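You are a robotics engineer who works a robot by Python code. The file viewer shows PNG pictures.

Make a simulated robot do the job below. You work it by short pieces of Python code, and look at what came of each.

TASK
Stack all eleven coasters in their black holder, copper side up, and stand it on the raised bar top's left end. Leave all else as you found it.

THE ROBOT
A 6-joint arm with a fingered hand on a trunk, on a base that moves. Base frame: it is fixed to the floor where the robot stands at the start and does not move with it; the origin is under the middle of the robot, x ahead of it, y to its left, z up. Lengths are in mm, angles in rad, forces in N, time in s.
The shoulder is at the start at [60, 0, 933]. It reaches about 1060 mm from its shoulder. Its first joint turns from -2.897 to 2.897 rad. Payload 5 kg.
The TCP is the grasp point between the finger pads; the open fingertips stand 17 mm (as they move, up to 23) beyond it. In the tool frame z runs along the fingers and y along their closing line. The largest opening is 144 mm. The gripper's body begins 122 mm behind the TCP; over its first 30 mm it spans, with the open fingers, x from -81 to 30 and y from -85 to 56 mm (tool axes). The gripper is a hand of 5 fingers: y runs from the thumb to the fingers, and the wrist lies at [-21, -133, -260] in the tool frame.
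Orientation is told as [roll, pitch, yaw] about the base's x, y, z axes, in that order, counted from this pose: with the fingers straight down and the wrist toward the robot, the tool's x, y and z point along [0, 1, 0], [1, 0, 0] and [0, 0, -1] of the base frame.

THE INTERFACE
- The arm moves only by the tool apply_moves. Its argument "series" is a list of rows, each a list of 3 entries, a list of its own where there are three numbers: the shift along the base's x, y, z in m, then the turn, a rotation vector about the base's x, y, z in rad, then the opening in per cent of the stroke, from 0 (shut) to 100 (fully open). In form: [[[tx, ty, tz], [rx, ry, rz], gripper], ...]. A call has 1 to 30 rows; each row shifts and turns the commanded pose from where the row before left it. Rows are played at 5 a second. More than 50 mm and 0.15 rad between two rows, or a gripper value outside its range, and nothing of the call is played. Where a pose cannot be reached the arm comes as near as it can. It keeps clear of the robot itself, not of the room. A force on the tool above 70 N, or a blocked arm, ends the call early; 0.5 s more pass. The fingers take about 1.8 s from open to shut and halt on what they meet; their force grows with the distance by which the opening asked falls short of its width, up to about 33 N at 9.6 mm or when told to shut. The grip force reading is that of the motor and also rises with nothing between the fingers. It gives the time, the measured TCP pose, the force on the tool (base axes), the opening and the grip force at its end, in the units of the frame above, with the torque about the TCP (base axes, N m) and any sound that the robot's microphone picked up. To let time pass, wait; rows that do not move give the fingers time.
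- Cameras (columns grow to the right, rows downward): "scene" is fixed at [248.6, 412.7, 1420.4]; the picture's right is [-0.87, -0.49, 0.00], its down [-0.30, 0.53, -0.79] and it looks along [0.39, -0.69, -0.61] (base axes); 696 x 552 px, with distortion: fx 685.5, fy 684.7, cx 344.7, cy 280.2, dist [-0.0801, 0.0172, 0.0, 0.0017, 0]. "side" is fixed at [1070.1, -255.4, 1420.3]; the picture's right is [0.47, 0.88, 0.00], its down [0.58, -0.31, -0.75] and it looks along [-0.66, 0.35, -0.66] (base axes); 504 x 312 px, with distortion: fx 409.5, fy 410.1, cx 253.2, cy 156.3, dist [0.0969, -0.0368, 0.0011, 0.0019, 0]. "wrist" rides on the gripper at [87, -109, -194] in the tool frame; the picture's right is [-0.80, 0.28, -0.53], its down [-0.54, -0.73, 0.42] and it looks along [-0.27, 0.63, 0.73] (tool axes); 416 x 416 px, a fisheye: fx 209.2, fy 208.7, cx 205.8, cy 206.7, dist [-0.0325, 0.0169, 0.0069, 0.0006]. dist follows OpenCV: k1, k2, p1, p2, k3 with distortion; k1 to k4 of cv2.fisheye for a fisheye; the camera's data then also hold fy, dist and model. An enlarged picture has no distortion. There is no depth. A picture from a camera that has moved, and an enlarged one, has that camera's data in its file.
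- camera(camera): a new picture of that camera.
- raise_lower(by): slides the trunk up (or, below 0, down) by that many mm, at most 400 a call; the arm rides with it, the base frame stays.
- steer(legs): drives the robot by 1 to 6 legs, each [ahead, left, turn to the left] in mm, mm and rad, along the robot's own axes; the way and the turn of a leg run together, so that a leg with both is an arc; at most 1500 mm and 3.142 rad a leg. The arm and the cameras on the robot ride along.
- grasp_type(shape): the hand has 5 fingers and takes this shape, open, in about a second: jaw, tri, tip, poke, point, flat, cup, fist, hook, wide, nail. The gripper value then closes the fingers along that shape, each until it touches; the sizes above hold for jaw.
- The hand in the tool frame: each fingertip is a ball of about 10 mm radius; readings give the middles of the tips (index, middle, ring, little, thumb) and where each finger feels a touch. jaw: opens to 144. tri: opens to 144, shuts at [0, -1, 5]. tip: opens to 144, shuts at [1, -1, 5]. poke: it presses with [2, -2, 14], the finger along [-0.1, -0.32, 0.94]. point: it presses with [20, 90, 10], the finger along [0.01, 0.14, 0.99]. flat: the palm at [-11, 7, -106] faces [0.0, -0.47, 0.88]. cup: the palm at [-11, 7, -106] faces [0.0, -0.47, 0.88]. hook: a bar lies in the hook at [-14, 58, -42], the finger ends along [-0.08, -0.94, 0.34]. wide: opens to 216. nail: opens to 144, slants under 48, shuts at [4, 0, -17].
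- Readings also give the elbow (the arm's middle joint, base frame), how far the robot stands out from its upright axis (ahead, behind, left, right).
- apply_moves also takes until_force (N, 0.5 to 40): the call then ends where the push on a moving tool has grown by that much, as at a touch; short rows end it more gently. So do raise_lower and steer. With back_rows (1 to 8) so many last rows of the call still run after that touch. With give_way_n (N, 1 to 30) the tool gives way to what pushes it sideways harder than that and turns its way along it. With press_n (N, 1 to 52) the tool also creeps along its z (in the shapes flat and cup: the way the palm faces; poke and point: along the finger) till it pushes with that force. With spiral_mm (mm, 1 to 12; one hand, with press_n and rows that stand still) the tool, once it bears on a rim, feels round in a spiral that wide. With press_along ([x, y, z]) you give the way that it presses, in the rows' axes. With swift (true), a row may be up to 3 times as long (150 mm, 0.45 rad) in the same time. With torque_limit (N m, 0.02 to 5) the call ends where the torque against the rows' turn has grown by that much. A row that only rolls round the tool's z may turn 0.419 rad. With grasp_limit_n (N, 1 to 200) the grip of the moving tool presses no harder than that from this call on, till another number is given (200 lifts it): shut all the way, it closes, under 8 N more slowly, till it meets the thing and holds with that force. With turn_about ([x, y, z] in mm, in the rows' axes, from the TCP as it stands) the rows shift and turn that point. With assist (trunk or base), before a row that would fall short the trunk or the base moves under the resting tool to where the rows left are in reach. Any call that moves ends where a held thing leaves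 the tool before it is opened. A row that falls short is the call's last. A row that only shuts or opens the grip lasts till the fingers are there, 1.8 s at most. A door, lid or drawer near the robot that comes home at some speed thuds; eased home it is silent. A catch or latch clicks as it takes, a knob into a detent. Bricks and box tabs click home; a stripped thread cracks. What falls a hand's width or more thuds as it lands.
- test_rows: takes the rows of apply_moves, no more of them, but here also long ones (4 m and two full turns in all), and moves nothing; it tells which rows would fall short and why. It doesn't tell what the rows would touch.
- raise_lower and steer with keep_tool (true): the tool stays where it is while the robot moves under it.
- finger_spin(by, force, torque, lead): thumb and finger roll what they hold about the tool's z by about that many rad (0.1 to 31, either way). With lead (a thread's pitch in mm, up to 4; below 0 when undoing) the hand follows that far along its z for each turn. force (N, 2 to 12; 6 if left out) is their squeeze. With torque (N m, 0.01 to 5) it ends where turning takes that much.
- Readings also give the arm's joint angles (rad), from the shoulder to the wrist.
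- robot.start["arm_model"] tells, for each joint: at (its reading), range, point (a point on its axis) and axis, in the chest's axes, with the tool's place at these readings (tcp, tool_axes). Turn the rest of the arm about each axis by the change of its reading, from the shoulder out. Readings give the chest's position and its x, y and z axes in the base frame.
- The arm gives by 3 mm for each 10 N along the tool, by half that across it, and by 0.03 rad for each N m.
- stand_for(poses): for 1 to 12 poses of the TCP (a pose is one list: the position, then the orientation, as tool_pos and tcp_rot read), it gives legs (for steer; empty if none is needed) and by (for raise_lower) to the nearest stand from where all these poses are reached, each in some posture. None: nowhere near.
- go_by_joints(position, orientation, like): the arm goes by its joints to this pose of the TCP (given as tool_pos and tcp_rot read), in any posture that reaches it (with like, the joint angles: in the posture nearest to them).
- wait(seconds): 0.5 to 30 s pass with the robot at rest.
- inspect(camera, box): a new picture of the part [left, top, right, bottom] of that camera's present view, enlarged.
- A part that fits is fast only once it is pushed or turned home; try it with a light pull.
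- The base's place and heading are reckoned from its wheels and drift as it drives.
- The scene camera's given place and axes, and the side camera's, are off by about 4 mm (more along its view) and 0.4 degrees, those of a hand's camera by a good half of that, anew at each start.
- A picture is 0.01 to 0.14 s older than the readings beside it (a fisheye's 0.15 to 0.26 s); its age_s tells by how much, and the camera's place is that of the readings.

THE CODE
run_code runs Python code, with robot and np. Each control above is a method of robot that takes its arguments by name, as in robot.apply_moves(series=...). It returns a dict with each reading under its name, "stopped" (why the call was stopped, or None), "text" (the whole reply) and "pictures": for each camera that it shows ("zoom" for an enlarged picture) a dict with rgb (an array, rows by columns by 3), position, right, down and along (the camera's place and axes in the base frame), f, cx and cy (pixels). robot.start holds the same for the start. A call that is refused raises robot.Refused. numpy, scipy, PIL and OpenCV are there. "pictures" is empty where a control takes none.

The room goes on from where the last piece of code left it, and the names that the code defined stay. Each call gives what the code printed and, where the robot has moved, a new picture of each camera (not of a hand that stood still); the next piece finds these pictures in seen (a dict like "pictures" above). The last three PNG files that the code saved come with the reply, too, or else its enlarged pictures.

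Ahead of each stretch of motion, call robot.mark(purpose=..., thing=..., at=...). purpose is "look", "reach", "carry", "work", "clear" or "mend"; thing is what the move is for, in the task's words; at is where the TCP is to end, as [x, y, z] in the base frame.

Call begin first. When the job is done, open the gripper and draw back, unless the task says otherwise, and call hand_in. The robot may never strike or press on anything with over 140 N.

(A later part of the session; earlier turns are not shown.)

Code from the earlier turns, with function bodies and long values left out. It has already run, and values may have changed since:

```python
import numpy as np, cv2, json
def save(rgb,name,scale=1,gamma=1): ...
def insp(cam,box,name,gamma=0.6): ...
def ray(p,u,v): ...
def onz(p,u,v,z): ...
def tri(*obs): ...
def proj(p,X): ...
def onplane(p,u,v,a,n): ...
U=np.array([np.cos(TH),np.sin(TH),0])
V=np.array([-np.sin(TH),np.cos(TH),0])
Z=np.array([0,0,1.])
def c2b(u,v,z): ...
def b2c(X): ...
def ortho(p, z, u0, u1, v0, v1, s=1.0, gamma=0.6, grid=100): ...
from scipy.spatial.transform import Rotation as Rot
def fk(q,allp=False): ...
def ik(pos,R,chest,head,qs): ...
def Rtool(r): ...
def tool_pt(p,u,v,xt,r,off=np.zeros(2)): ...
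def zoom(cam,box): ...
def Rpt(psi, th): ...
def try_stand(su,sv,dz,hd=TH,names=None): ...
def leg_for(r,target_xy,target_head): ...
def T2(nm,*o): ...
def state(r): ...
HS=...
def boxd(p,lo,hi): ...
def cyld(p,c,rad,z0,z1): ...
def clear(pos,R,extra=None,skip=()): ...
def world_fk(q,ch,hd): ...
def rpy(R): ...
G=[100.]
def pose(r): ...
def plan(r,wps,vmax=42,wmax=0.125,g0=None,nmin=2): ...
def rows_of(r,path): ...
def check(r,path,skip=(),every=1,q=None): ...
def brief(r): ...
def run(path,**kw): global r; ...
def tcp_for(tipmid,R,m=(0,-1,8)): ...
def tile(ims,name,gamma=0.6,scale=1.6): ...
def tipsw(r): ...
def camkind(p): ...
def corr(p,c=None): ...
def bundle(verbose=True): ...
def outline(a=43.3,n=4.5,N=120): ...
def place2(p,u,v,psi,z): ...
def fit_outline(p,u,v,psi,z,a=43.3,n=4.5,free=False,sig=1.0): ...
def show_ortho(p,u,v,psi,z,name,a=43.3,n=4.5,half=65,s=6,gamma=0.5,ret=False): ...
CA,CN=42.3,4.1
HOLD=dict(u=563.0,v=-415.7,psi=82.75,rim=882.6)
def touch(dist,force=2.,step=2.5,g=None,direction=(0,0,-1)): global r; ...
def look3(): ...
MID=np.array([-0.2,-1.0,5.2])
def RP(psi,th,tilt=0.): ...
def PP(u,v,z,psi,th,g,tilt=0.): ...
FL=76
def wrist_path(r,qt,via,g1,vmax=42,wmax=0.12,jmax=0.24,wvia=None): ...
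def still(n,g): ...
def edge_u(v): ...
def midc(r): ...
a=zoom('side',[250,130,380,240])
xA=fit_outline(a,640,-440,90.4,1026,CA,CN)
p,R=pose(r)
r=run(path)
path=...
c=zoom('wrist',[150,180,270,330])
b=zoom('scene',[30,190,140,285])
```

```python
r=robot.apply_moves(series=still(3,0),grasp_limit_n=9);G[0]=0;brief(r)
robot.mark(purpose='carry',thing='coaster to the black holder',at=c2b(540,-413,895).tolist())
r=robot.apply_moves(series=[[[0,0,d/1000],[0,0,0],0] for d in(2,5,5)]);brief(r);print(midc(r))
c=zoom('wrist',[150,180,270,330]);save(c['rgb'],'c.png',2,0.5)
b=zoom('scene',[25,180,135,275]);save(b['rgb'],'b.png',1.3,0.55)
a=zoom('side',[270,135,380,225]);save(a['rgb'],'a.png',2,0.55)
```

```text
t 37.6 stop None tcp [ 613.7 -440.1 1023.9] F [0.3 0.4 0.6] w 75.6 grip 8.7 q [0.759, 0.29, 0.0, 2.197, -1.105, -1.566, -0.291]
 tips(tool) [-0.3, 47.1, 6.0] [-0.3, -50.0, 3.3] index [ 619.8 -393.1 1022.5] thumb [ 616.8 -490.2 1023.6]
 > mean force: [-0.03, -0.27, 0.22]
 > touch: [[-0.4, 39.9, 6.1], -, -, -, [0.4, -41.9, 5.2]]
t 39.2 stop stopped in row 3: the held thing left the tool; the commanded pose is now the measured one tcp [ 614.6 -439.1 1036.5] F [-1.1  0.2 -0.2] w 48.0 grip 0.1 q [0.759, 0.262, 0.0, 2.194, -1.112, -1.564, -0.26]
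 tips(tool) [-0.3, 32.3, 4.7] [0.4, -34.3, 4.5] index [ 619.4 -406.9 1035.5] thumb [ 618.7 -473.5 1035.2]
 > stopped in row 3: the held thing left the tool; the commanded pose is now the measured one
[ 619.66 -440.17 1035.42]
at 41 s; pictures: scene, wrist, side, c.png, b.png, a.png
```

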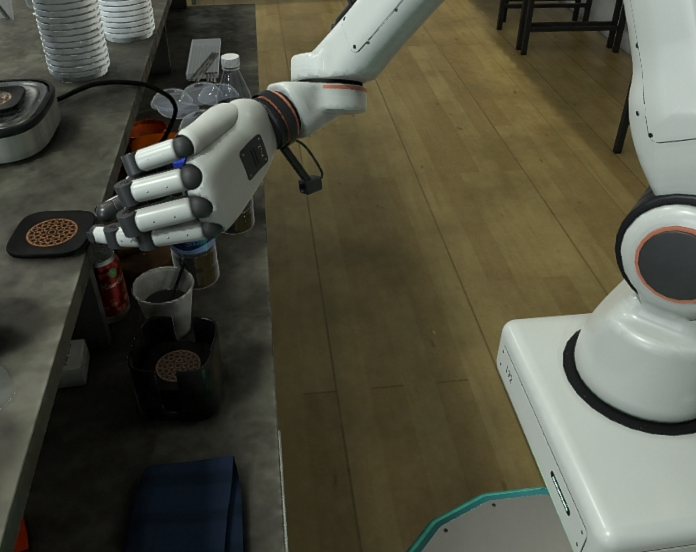

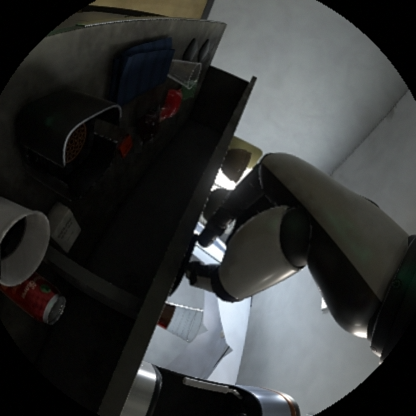

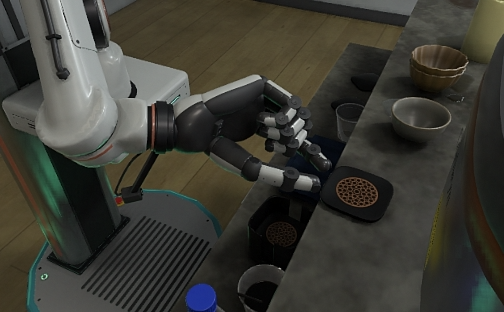

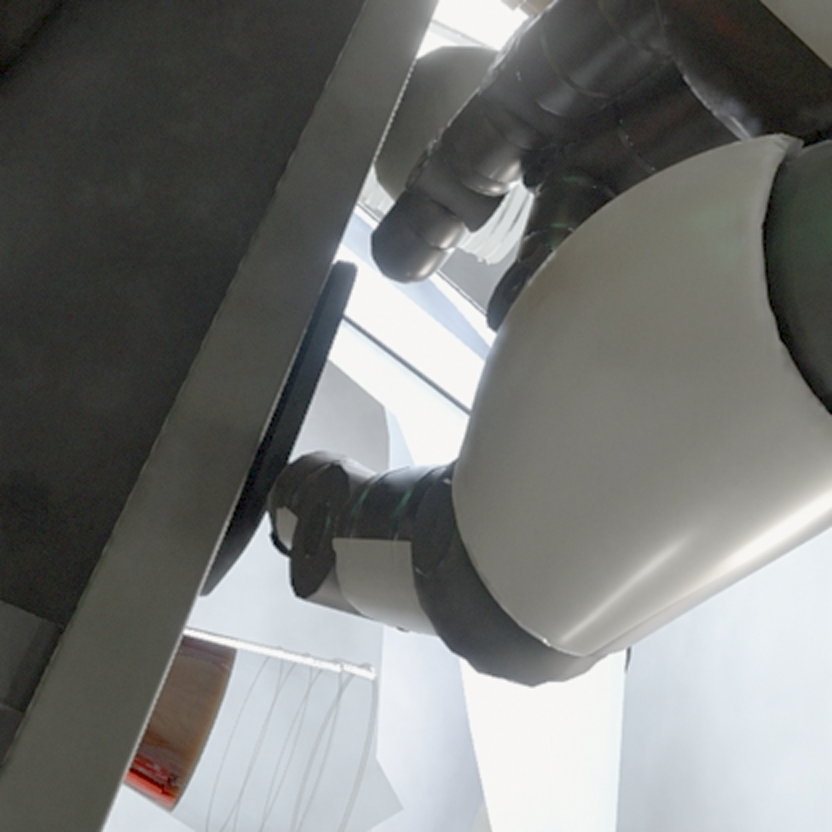

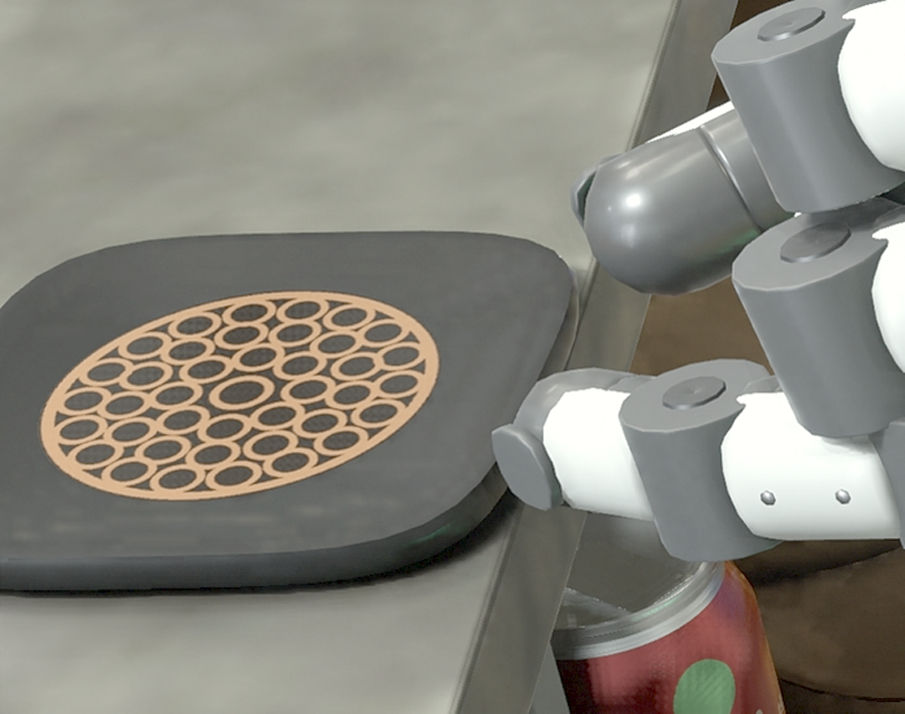

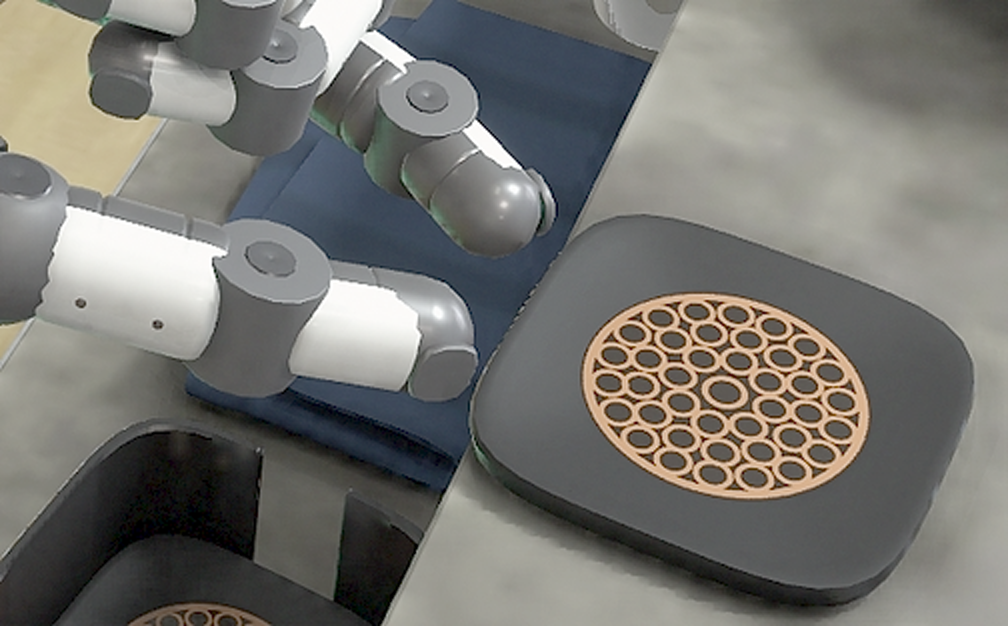

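```python
def RF(phi,beta,rho):
    """fingers along heading phi (deg, counter frame), pitched down by beta; rho=0: index on top, 90: index left, 180: thumb on top"""
    B=np.array([np.cross(Z,U),Z,U]).T   # x=+V... columns: x,y,z for phi=0
    B=np.array([np.cross(Z,U),Z,U]).T
    return Rot.from_euler('z',np.radians(phi)).as_matrix()@Rot.from_rotvec(V*np.radians(beta)).as_matrix()@Rot.from_rotvec(-U*np.radians(rho)).as_matrix()@B
print(np.linalg.det(RF(0,0,0)),b2c(RF(0,0,90).T),b2c(Rpt(90,90).T),b2c(RF(0,45,0).T))
print('A',b2c(tri((corr(b),241/1.3,394/1.3),(corr(a),725/2,392/2))[0]),b2c(onz(corr(a),725/2,392/2,1026.4)),b2c(onz(corr(b),241/1.3,394/1.3,1026.4)))
xA=fit_outline(a,671,-440,90,1026,CA,CN);print(xA)
ch,hd,q=state(r)
def sols(p,R,dz=0,ch_=None):
    best=[]
    for qs in ([0,0,0,1.8,0,1.2,-1.5],[0,0,0,1.8,1,1.2,0],[0,0,0,1.8,-1,1.2,2],[0,0,0,1.8,0,-1.2,1.5],[-1,0,0,1.8,1.5,1.2,-2.5],[0,0.5,0,2,1,-1.5,-2],[0,0.5,0,2,-1,-1.5,0],[-1,1,0,1.5,2,-1.5,-2],[0,0.5,0,2,0.5,-2,2]):
        qq,e=ik(p,R,(ch if ch_ is None else ch_)+[0,0,dz],hd,qs)
        if e<1 and not any(np.allclose(qq,b_,atol=0.02) for b_ in best): best.append(qq)
    return [b_[[0,1,3,4,5,6]].round(2) for b_ in best]
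for nm,p,R in [('bar thumb below',(612,-440,1023),RF(0,0,0)),('bar thumb top',(612,-440,1023),RF(0,0,180)),
  ('H thumb below',(549,-414,905),RF(-7.25,47,0)),('H thumb top',(549,-414,905),RF(-7.25,45,180)),
  ('counter thumb top',(430,70,804),RF(0,0,180)),('counter thumb top',(430,200,804),RF(0,0,180)),('counter thumb top 30',(430,70,804),RF(30,0,180)),('counter thumb below',(430,70,804),RF(0,0,0)),
  ('C thumb below',(705,-698,1074),RF(0,10,0)),('C thumb top',(705,-698,1074),RF(0,15,180))]:
    print(nm,sols(c2b(*p),R))
```

```text
1.0 [[ 0.  0. -1.]
 [ 0.  1.  0.]
 [ 1.  0. -0.]] [[-0. -0. -1.]
 [-0.  1.  0.]
 [ 1.  0. -0.]] [[ 0.    1.   -0.  ]
 [ 0.71  0.    0.71]
 [ 0.71  0.   -0.71]]
A [ 672.67 -441.89 1026.3 ] [ 672.53 -442.02 1026.4 ] [ 672.84 -441.8  1026.4 ]
[ 672.33 -440.46   85.98]
bar thumb below []
bar thumb top [array([ 0.44, -0.05,  2.47, -1.05, -0.44, -2.17]), array([ 0.44, -0.05,  2.47,  1.87,  0.44,  0.75])]
H thumb below []
H thumb top [array([ 0.25,  0.13,  2.18, -0.19,  0.81,  2.8 ])]
counter thumb top [array([-1.28,  0.7 ,  2.21, -1.95,  1.03, -0.56])]
counter thumb top [array([-1.35,  0.86,  1.81, -1.7 ,  1.07, -0.89]), array([-1.35,  0.86,  1.81,  2.02, -1.07,  2.83])]
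counter thumb top 30 [array([-1.06,  0.62,  2.52,  0.83, -1.09, -2.85])]
counter thumb below []
C thumb below [array([ 0.88,  0.84,  1.65, -0.13, -1.93,  1.11])]
C thumb top [array([ 0.75,  0.44,  1.51, -2.26, -0.9 , -0.88]), array([0.75, 0.44, 1.51, 0.4 , 0.9 , 1.79])]
at 41 s; pictures: none, as the robot has not moved
```

```python
FM=np.array([0,0,5.])
def RH(side,beta,gam,rho):
    """coaster heading side (deg), tilted by beta; hand yawed by gam in the coaster's plane"""
    Rc=Rot.from_euler('z',np.radians(side)).as_matrix()@Rot.from_rotvec(V*np.radians(beta)).as_matrix()
    return Rc@RF(gam,0,rho)
def insert_pose(side,beta,gam,rho,zs,L=75,gap=1.0):
    b=np.radians(beta);d=np.cos(np.radians(side))*U+np.sin(np.radians(side))*V
    piv=c2b(HOLD['u'],HOLD['v'],zs)+d*(45.5-gap-6.3*np.sin(b))
    t=-d*np.cos(b)+Z*np.sin(b);n=d*np.sin(b)+Z*np.cos(b)
    R=RH(side,beta,gam,rho);return piv+t*L+n*3.2-R@FM,R
HS0=HS.copy()
HSf=HS.copy();HSf[:7]=[[0,12,5,9],[0,-14,4,11],[2,24,-14,11],[5,42,-42,12],[9,43,-111,15],[0,-27,-22,13],[0,-42,-65,17]]
HS=HSf
for rho in(180,0):
  for side in(-7.25,-97.25,82.75):
    for gam in(-40,-20,0,20,40):
        p,R=insert_pose(side,45,gam,rho,853)
        print(rho,side,gam,sols(p,R),clear(p,R,skip=('holder',))[:2])
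```

```text
180 -7.25 -40 [array([-0.12,  0.36,  2.  , -0.95,  1.2 , -2.35]), array([-0.12,  0.36,  1.99,  2.84, -1.2 ,  1.45])] [('towel', (59, 13)), ('bar', (62, 22))]
180 -7.25 -20 [array([ 0.03,  0.18,  2.14, -0.65,  0.91, -2.77])] [('bar', (76, 6)), ('towel', (80, 13))]
180 -7.25 0 [array([ 0.25,  0.11,  2.17, -0.19,  0.83,  2.79])] [('bar', (79, 5)), ('cup', (89, 1))]
180 -7.25 20 [array([0.45, 0.19, 2.1 , 0.11, 1.03, 2.06]), array([ 0.45,  0.19,  2.1 , -2.48, -1.03, -0.53])] [('bar', (80, 5)), ('cup', (89, 1))]
180 -7.25 40 [array([0.6 , 0.37, 1.92, 0.14, 1.37, 1.53]), array([ 0.6 ,  0.37,  1.92, -2.23, -1.37, -0.84])] [('b1', (36, 25)), ('bar', (77, 6))]
180 -97.25 -40 [array([ 0.16,  0.94,  1.03, -0.75,  2.12, -1.85]), array([ 0.16,  0.94,  1.03, -2.43, -2.12,  2.74])] [('bar', (-22, 7)), ('bowl', (17, 23))]
180 -97.25 -20 [array([ 0.1 ,  0.66,  1.41, -0.58,  1.61, -1.75]), array([ 0.1 ,  0.66,  1.41, -2.76, -1.61,  2.35])] [('bar', (-24, 21)), ('bowl', (10, 23))]
180 -97.25 0 [array([ 0.07,  0.41,  1.76, -0.48,  1.15, -1.72])] [('bar', (-22, 18)), ('bowl', (24, 18))]
180 -97.25 20 [array([ 0.07,  0.2 ,  2.08, -0.4 ,  0.7 , -1.75])] [('bar', (19, 15)), ('bowl', (67, 15))]
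180 -97.25 40 [array([ 0.13,  0.05,  2.36, -0.1 ,  0.22, -2.05])] [('bar', (54, 14)), ('towel', (77, 9))]
180 82.75 -40 [array([0.48, 0.07, 2.4 , 0.78, 0.28, 0.83]), array([ 0.48,  0.07,  2.4 , -2.21, -0.28, -2.17])] [('cup', (44, 3)), ('counter', (73, 11))]
180 82.75 -20 [array([0.5 , 0.19, 2.13, 0.15, 0.73, 0.99]), array([ 0.5 ,  0.19,  2.13, -2.61, -0.73, -1.78])] [('cup', (37, 3)), ('b1', (74, 4))]
180 82.75 0 [array([ 0.47,  0.38,  1.82, -0.16,  1.17,  0.83]), array([ 0.47,  0.38,  1.82, -2.66, -1.17, -1.67])] [('cup', (31, 9)), ('bar', (48, 20))]
180 82.75 20 [array([ 0.41,  0.6 ,  1.48, -0.45,  1.61,  0.57]), array([ 0.41,  0.6 ,  1.48, -2.63, -1.61, -1.61])] [('bar', (-3, 20)), ('cup', (25, 9))]
180 82.75 40 [array([ 0.34,  0.85,  1.13, -0.8 ,  2.08,  0.21]), array([ 0.34,  0.85,  1.13, -2.53, -2.08, -1.53])] [('bar', (-22, 8)), ('cup', (21, 9))]
0 -7.25 -40 [] [('bar', (62, 9)), ('counter', (77, 25))]
0 -7.25 -20 [] [('bar', (66, 9)), ('counter', (87, 1))]
0 -7.25 0 [] [('bar', (66, 9)), ('counter', (87, 1))]
0 -7.25 20 [array([ 0.78,  0.46,  2.52, -0.45, -1.63,  0.87])] [('bar', (65, 9)), ('cup', (77, 14))]
0 -7.25 40 [array([ 0.88,  0.66,  2.26, -0.72, -1.81,  1.25])] [('cup', (46, 14)), ('bar', (62, 9))]
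0 -97.25 -40 [] [('bar', (-24, 24)), ('bowl2', (3, 24))]
0 -97.25 -20 [array([-0.22,  0.94,  1.42, -1.98,  2.47,  1.29])] [('bar', (-52, 24)), ('bowl2', (-28, 24))]
0 -97.25 0 [array([-0.29,  0.76,  1.76,  2.71, -2.09,  0.15]), array([-0.29,  0.76,  1.76, -1.85,  2.09,  1.87])] [('bar', (-13, 26)), ('bowl2', (28, 25))]
0 -97.25 20 [array([-0.34,  0.65,  2.05,  2.4 , -1.89,  0.42]), array([-0.34,  0.65,  2.05, -1.95,  1.89,  2.35])] [('bar', (1, 25)), ('bowl2', (55, 25))]
0 -97.25 40 [array([-0.35,  0.65,  2.28,  2.12, -1.88,  0.86]), array([-0.35,  0.65,  2.28, -2.23,  1.88,  2.8 ])] [('bar', (80, 25)), ('towel', (82, 6))]
0 82.75 -40 [array([ 0.87,  0.75,  1.93, -1.07, -2.03,  0.66])] [('cup', (51, 5)), ('b1', (55, 19))]
0 82.75 -20 [array([ 0.81,  0.82,  1.66, -1.21, -2.14,  1.1 ])] [('b1', (0, 23)), ('b2', (14, 24))]
0 82.75 0 [array([ 0.72,  0.98,  1.32, -1.16, -2.43,  1.64])] [('b1', (-45, 23)), ('b2', (-15, 24))]
0 82.75 20 [] [('bar', (-42, 24)), ('b1', (-22, 26))]
0 82.75 40 [] [('bar', (-17, 17)), ('b1', (-13, 25))]
at 41 s; pictures: none, as the robot has not moved
```

```python
for nm,p,be in(('bar',(614,-440,1023),0),('counterD',(432,70,804),0),('counterE',(432,200,804),0),('C',(705,-698,1074),12)):
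  for rho in(180,0):
    for phi in(-60,-40,-20,0,20,40,60):
        R=RF(phi,be,rho);s_=sols(c2b(*p)-R@FM,R)
        if s_: print(nm,rho,phi,s_)
```

```text
bar 180 -60 [array([-0.18,  0.25,  2.09, -1.54,  1.07, -1.3 ]), array([-0.18,  0.25,  2.09,  2.17, -1.07,  2.41])]
bar 180 -40 [array([-0.08,  0.06,  2.34, -1.78,  0.69, -1.18]), array([-0.08,  0.06,  2.34,  1.72, -0.69,  2.32])]
bar 180 -20 [array([ 0.15, -0.07,  2.49, -2.52,  0.29, -0.63]), array([ 0.15, -0.07,  2.49,  0.77, -0.29,  2.66])]
bar 180 0 [array([ 0.45, -0.06,  2.48, -1.06, -0.44, -2.17]), array([ 0.45, -0.06,  2.48,  1.86,  0.44,  0.75])]
bar 180 20 [array([ 0.66,  0.08,  2.32, -1.47, -0.87, -1.92]), array([0.66, 0.08, 2.32, 1.21, 0.87, 0.77])]
bar 180 40 [array([ 0.75,  0.28,  2.06, -1.66, -1.25, -1.84]), array([0.75, 0.28, 2.06, 0.79, 1.25, 0.62])]
bar 180 60 [array([ 0.76,  0.49,  1.73, -1.74, -1.6 , -1.75]), array([0.76, 0.49, 1.73, 0.45, 1.6 , 0.44])]
counterD 180 -60 [array([-1.16,  1.11,  1.27, -1.25,  1.77, -1.14])]
counterD 180 -40 [array([-1.24,  0.95,  1.61, -1.33,  1.45, -1.  ]), array([-1.24,  0.95,  1.61,  2.65, -1.45,  2.98])]
counterD 180 -20 [array([-1.29,  0.81,  1.93, -1.54,  1.19, -0.81]), array([-1.29,  0.81,  1.92,  2.25, -1.19,  2.98])]
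counterD 180 0 [array([-1.29,  0.7 ,  2.21, -1.95,  1.03, -0.56])]
counterD 180 20 [array([-1.18,  0.64,  2.45, -2.55,  1.04, -0.33]), array([-1.18,  0.64,  2.45,  1.15, -1.04, -2.92])]
counterD 180 60 [array([-0.54,  0.62,  2.57, -0.18, -1.13, -2.86]), array([-0.54,  0.62,  2.57,  2.34,  1.13, -0.33])]
counterE 180 -40 [array([-1.3 ,  1.24,  1.  , -1.36,  1.76, -1.34]), array([-1.3 ,  1.24,  1.  ,  2.86, -1.75,  2.89])]
counterE 180 -20 [array([-1.35,  1.02,  1.45, -1.43,  1.36, -1.12]), array([-1.35,  1.02,  1.45,  2.48, -1.36,  2.79])]
counterE 180 0 [array([-1.36,  0.86,  1.81, -1.7 ,  1.07, -0.89]), array([-1.36,  0.86,  1.81,  2.02, -1.07,  2.83])]
counterE 180 20 [array([-1.29,  0.74,  2.1 , -2.2 ,  0.91, -0.59])]
counterE 180 60 [array([-0.87,  0.66,  2.34,  0.05, -0.92, -2.87]), array([-0.87,  0.66,  2.34,  2.7 ,  0.92, -0.21])]
C 180 -60 [array([ 0.36,  0.46,  1.52, -0.91,  0.82, -2.23]), array([ 0.36,  0.46,  1.52,  2.66, -0.82,  1.34])]
C 180 -40 [array([ 0.49,  0.34,  1.68, -0.47,  0.51, -2.79])]
C 180 -20 [array([0.63, 0.33, 1.7 , 0.29, 0.53, 2.41]), array([ 0.64,  0.33,  1.7 , -2.58, -0.53, -0.47])]
C 180 0 [array([ 0.77,  0.42,  1.57, -2.18, -0.86, -0.99]), array([0.77, 0.42, 1.57, 0.51, 0.86, 1.7 ])]
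C 180 20 [array([ 0.85,  0.6 ,  1.3 , -2.02, -1.28, -1.16]), array([0.85, 0.6 , 1.3 , 0.41, 1.28, 1.28])]
C 180 40 [array([ 0.89,  0.89,  0.82, -1.87, -1.78, -1.11]), array([0.89, 0.89, 0.82, 0.17, 1.78, 0.93])]
C 0 -60 [array([ 0.36,  0.72,  1.86,  1.23, -1.89,  0.26])]
C 0 -40 [array([ 0.55,  0.66,  1.98,  0.72, -1.83,  0.5 ])]
C 0 -20 [array([ 0.75,  0.69,  1.92,  0.22, -1.82,  0.77])]
C 0 0 [array([ 0.89,  0.81,  1.68, -0.17, -1.89,  1.1 ])]
C 0 20 [array([ 0.96,  1.01,  1.27,  1.39,  2.04, -3.  ]), array([ 0.96,  1.01,  1.27, -0.38, -2.05,  1.51])]
C 0 40 [array([ 0.96,  1.43,  0.48,  1.17,  2.23, -2.64]), array([ 0.96,  1.43,  0.48, -0.38, -2.23,  2.09])]
at 41 s; pictures: none, as the robot has not moved
```

```python
robot.mark(purpose='mend',thing='coaster on the bar top, slid to the edge',at=c2b(642,-442,1031).tolist())
p,R=pose(r)
path=[(p,R,50),(p+[0,0,1],R,64),(p+[0,0,1],R,64)]+plan(r,[PP(660,-442,1035,86,FL,64,1.0),PP(672.5,-441.9,1031,86,FL,64,1.0)],vmax=25,g0=64)
run(path)
r=robot.apply_moves(series=still(1,64)+still(4,0),press_n=3,press_along=[0,0,-1],grasp_limit_n=4);G[0]=0;brief(r);print(midc(r))
```

```text
t 43.6 stop None tcp [ 666.2 -440.7 1031. ] F [0.5 0.6 0.9] w 89.8 grip 0.0 q [0.665, 0.323, 0.0, 2.119, -1.047, -1.431, -0.316]
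 tips(tool) [-0.7, 55.6, 6.2] [-0.2, -56.9, 4.3] index [ 676.3 -385.7 1029.1] thumb [ 666.4 -497.8 1031.3]
 > touch: [[9.4, 56.2, 8.0], -, -, -, -]
t 45.6 stop None tcp [ 666.7 -440.2 1030. ] F [0.8 0.5 2.2] w 78.7 grip 4.0 q [0.665, 0.326, 0.0, 2.119, -1.042, -1.433, -0.321]
 tips(tool) [0.0, 50.8, 5.7] [-0.4, -49.8, 3.6] index [ 675.6 -390.  1027.8] thumb [ 666.9 -490.2 1030.3]
 > mean force: [0.03, 0.56, 2.25]
 > touch: [[3.9, 46.2, 7.5], -, -, -, [2.9, -40.2, 4.6]]
[ 671.71 -441.59 1028.97]
at 46 s; pictures: scene, wrist, side
```

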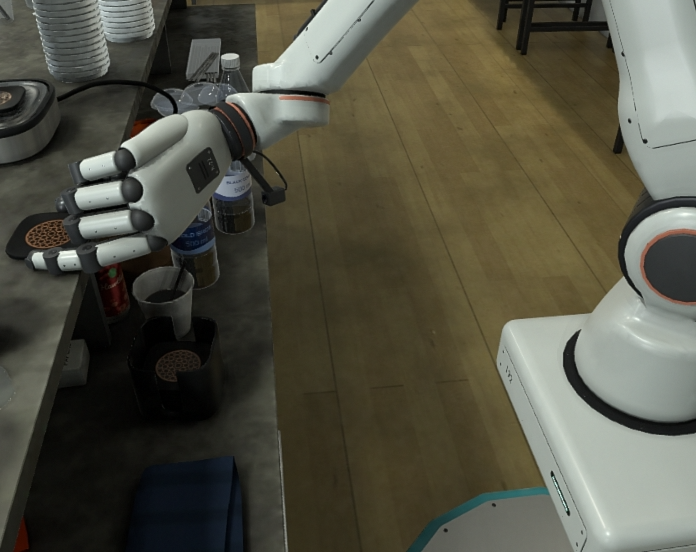

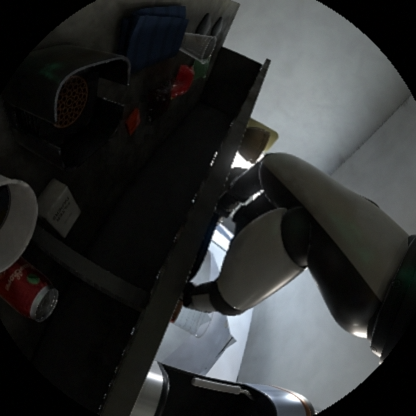

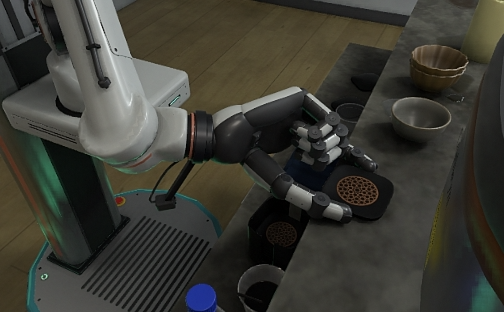

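```python
run(plan(r,[PP(646,-441.5,1029,86,FL,0,1.0)],vmax=12,wmax=0.08),press_n=2.5,press_along=[0,0,-1]);print(midc(r))
def FP(u,v,z,phi,beta,rho,g):
    R=RF(phi,beta,rho);return (c2b(u,v,z)-R@FM,R,g)
a=zoom('side',[270,135,380,225]);xA=fit_outline(a,646,-441.5,86,1026,CA,CN);print(xA)
show_ortho(a,*xA,1026,'b.png',CA,CN)
```

```text
t 46.8 stop None tcp [ 641.2 -441.3 1031.4] F [1.  0.2 2.4] w 78.5 grip 4.0 q [0.698, 0.278, 0.0, 2.187, -1.051, -1.452, -0.325]
 tips(tool) [0.0, 50.8, 5.7] [-0.4, -49.8, 3.6] index [ 650.6 -391.1 1029.2] thumb [ 641.  -491.2 1031.7]
 > touch: [[3.6, 44.6, 7.3], -, -, -, [2.8, -39.2, 4.9]]
[ 646.24 -442.72 1030.33]
[ 646.76 -438.69   86.25]
at 47 s; pictures: scene, wrist, side, b.png
```

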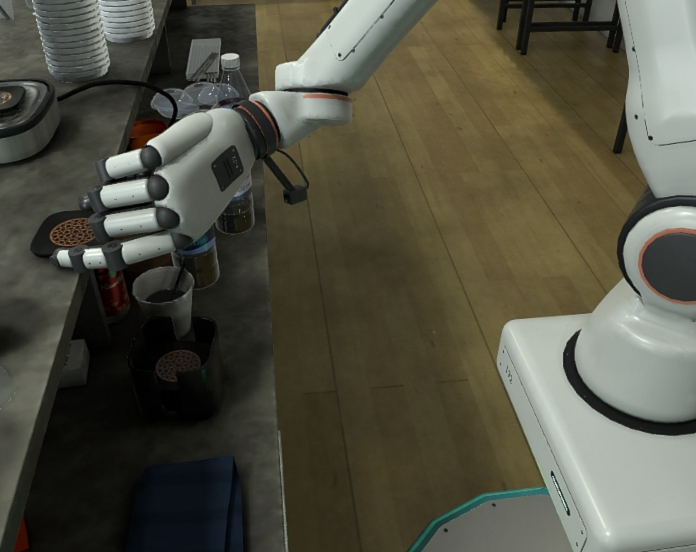

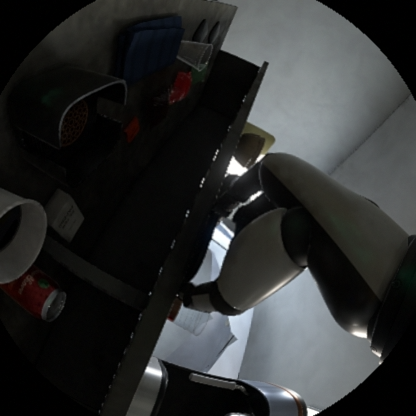

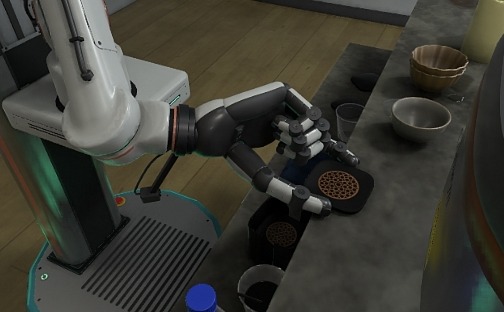

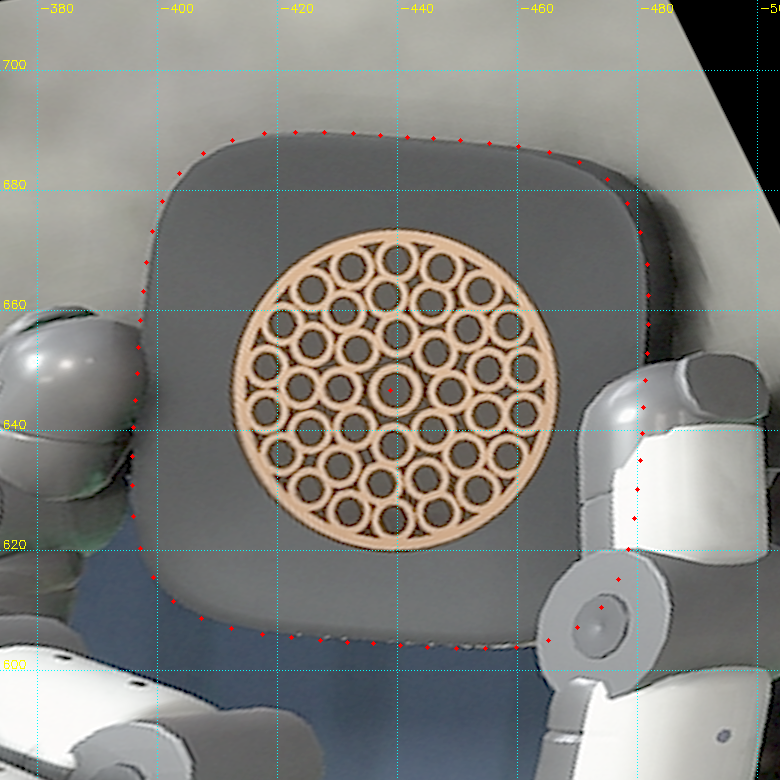

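```python
def pick_path(r,c,head,gam,zmid,lean=14,p=9.5,beta=0):
    d=np.array([np.cos(np.radians(head)),np.sin(np.radians(head))]);pin=np.array(c)-d*(42.3-p);back=pin-d*5
    p0,Ra=pose(r)
    path=[(p0+[0,0,0.5],Ra,62),(p0+[0,0,1.5],Ra,63)]
    path+=plan(r,[FP(*(np.array(c)-d*18),zmid+9.5,head,lean,92,63),FP(*back,zmid+6,head+3,lean*0.8,103,62),FP(*back,zmid+1,head+gam*0.6,beta+(lean-beta)*0.4,142,48),FP(*pin,zmid,head+gam,beta,180,17)],g0=63,vmax=25,wmax=0.14)
    return path
HS=HS0
path=pick_path(r,(646.8,-439.7),-3.75,22,1023.2)
check(r,path,every=2)
print(robot.test_rows(series=rows_of(r,path))['text'])
```

```text
0 [ 641. -441. 1032.] [ 0.7   0.28  2.19 -1.06 -1.46 -0.32] 0.0 [('bar', (-1, 0)), ('bowl', (64, 0)), ('b1', (108, 5))]
2 [ 628. -439. 1034.] [ 0.72  0.25  2.21 -1.07 -1.47 -0.32] 0.0 [('bar', (0, 0)), ('bowl', (70, 0)), ('b1', (108, 5))]
4 [ 604. -437. 1030.] [ 0.75  0.21  2.23 -1.22 -1.46 -0.5 ] 0.0 [('bar', (14, 0)), ('bowl', (92, 0)), ('b1', (109, 5))]
6 [ 604. -437. 1027.] [ 0.74  0.19  2.21 -1.37 -1.37 -0.7 ] 0.0 [('bar', (19, 0)), ('bowl', (103, 0)), ('holder', (103, 0))]
8 [ 604. -438. 1025.] [ 0.72  0.16  2.21 -1.49 -1.26 -0.91] 0.0 [('bar', (25, 0)), ('holder', (88, 0)), ('b1', (100, 25))]
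10 [ 604. -438. 1024.] [ 0.69  0.11  2.23 -1.57 -1.12 -1.16] 0.0 [('bar', (31, 0)), ('holder', (76, 0)), ('b1', (109, 25))]
12 [ 606. -439. 1024.] [ 0.66  0.08  2.28 -1.58 -0.96 -1.48] 0.0 [('bar', (33, 0)), ('holder', (69, 0)), ('cup', (106, 3))]
14 [ 609. -439. 1023.] [ 0.64  0.06  2.33 -1.48 -0.85 -1.85] 0.0 [('bar', (30, 0)), ('holder', (66, 0)), ('cup', (94, 3))]
15 [ 609. -439. 1023.] [ 0.64  0.06  2.34 -1.45 -0.83 -1.93] 0.0 [('bar', (30, 0)), ('holder', (66, 0)), ('cup', (93, 3))]
every row is in reach
fingertips at the last pose, as now bent (base frame): [[754.0, 10.0, 970.0], [695.0, -51.0, 1027.0], [671.0, -46.0, 1030.0], [652.0, -43.0, 1031.0], [752.0, 9.0, 1070.0]]
at 47 s; pictures: scene, wrist, side
```

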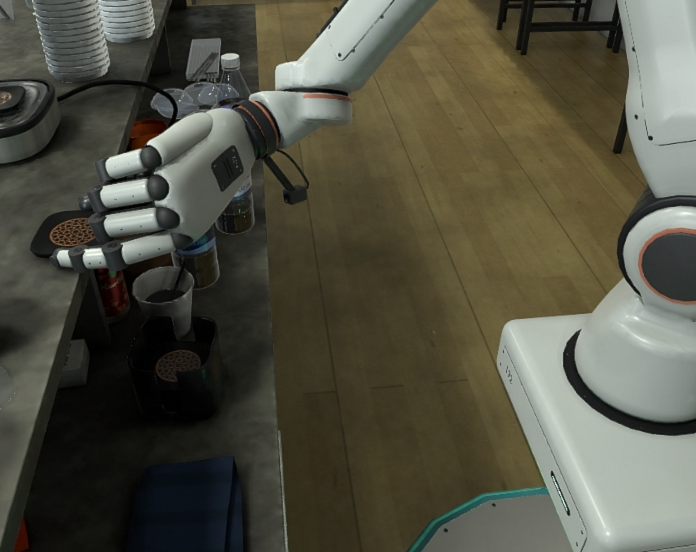

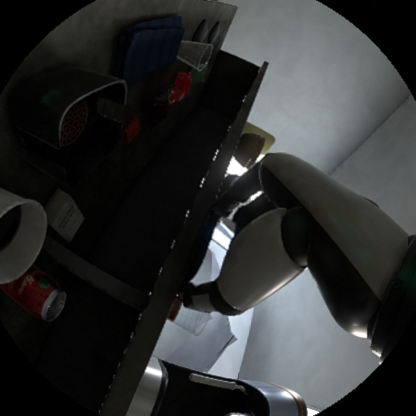

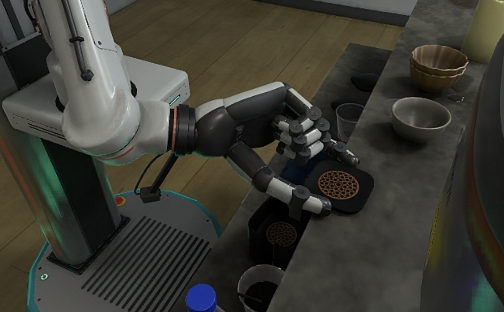

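```python
robot.mark(purpose='reach',thing='coaster at the bar top\'s edge',at=path[-1][0].tolist())
run(path)
c=zoom('wrist',[130,180,270,320]);save(c['rgb'],'c.png',2,0.55)
b=zoom('scene',[25,170,175,300]);save(b['rgb'],'b.png',1.3,0.55)
```

```text
t 51.3 stop None tcp [ 606.8 -439.6 1021.9] F [ 0.4 -0.3  0. ] w 27.1 grip 3.9 q [0.639, 0.063, 0.0, 2.344, -1.445, -0.826, -1.943]
 tips(tool) [1.3, 22.3, 5.0] [-0.1, -23.8, 3.9] index [ 612.  -439.3  999.6] thumb [ 610.5 -438.2 1045.7]
at 51 s; pictures: scene, wrist, side, c.png, b.png
```

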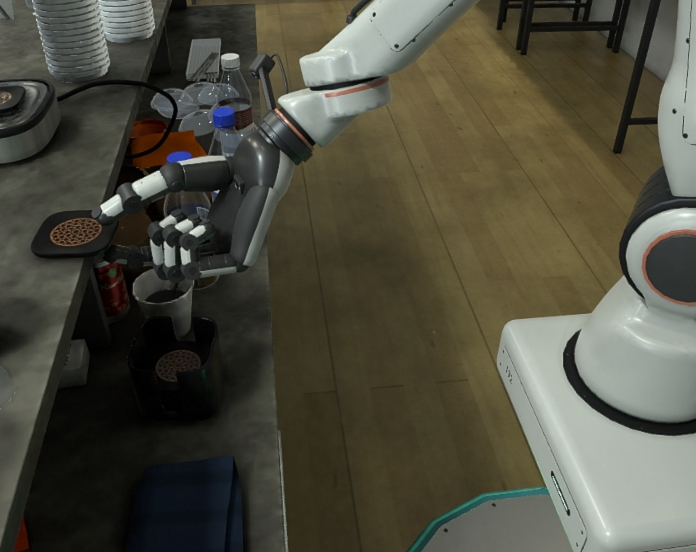

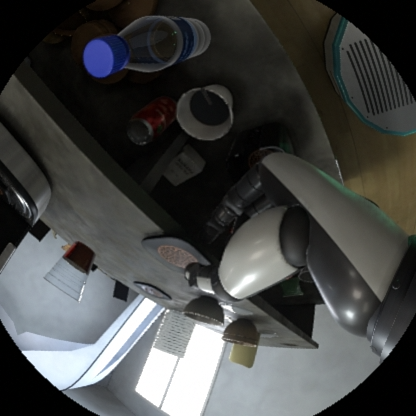

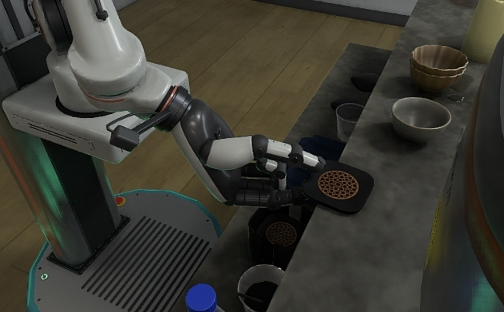

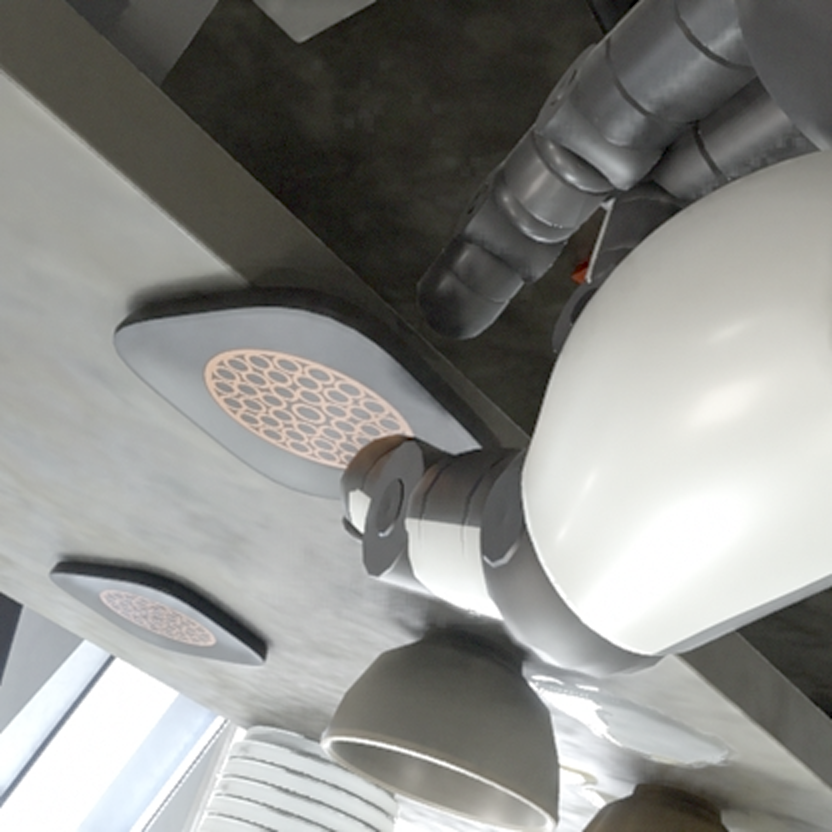

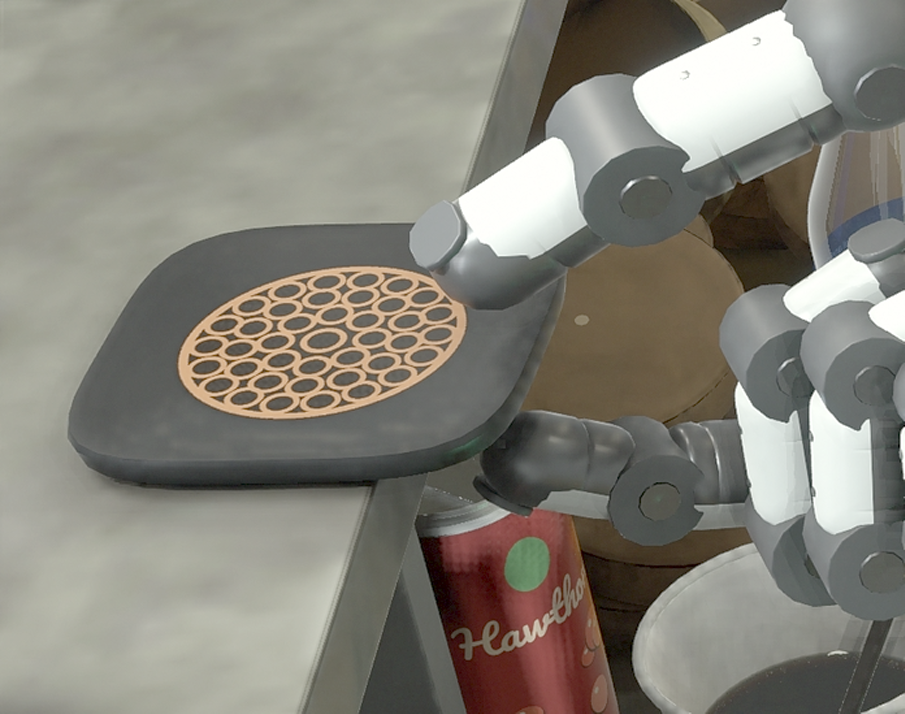

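```python
path=[FP(614.8,-437.8,1024,18.25,0,180,17)]
rows=rows_of(r,path)+still(4,0)
r=robot.apply_moves(series=rows,grasp_limit_n=10);G[0]=0;brief(r)
robot.mark(purpose='carry',thing='coaster to the black holder',at=insert_pose(-7.25,45,22,180,846)[0].tolist())
r=robot.apply_moves(series=[[[0,0,d/1000],[0,0,0],0] for d in(3,6,5)]);brief(r)
c=zoom('wrist',[120,190,260,330]);save(c['rgb'],'c.png',2,0.55)
b=zoom('scene',[20,170,150,285]);save(b['rgb'],'b.png',1.3,0.55)
a=zoom('side',[270,135,380,225]);save(a['rgb'],'a.png',2,0.55)
```

```text
t 53.4 stop None tcp [ 611.5 -439.3 1024.2] F [ 0.2  0.2 -0.3] w 3.9 grip 10.0 q [0.634, 0.065, 0.0, 2.334, -1.454, -0.822, -1.925]
 tips(tool) [1.9, 10.6, 6.1] [0.0, -12.1, 3.9] index [ 617.9 -439.2 1013.6] thumb [ 615.3 -438.  1036.3]
 > mean force: [0.14, -0.02, 0.1]
 > touch: [[1.7, 2.8, 5.5], -, -, -, [-0.3, -2.8, 4.0]]
t 54.5 stop None tcp [ 611.6 -438.5 1038.1] F [-0.1  0.2 -0.2] w 3.9 grip 10.4 q [0.634, 0.035, 0.0, 2.325, -1.497, -0.826, -1.864]
 tips(tool) [1.9, 10.6, 6.1] [0.0, -12.1, 3.9] index [ 618.  -438.4 1027.5] thumb [ 615.3 -437.2 1050.2]
 > touch: [[1.8, 2.9, 4.4], -, -, -, [0.0, -3.3, 4.3]]
at 54 s; pictures: scene, wrist, side, c.png, b.png, a.png
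```

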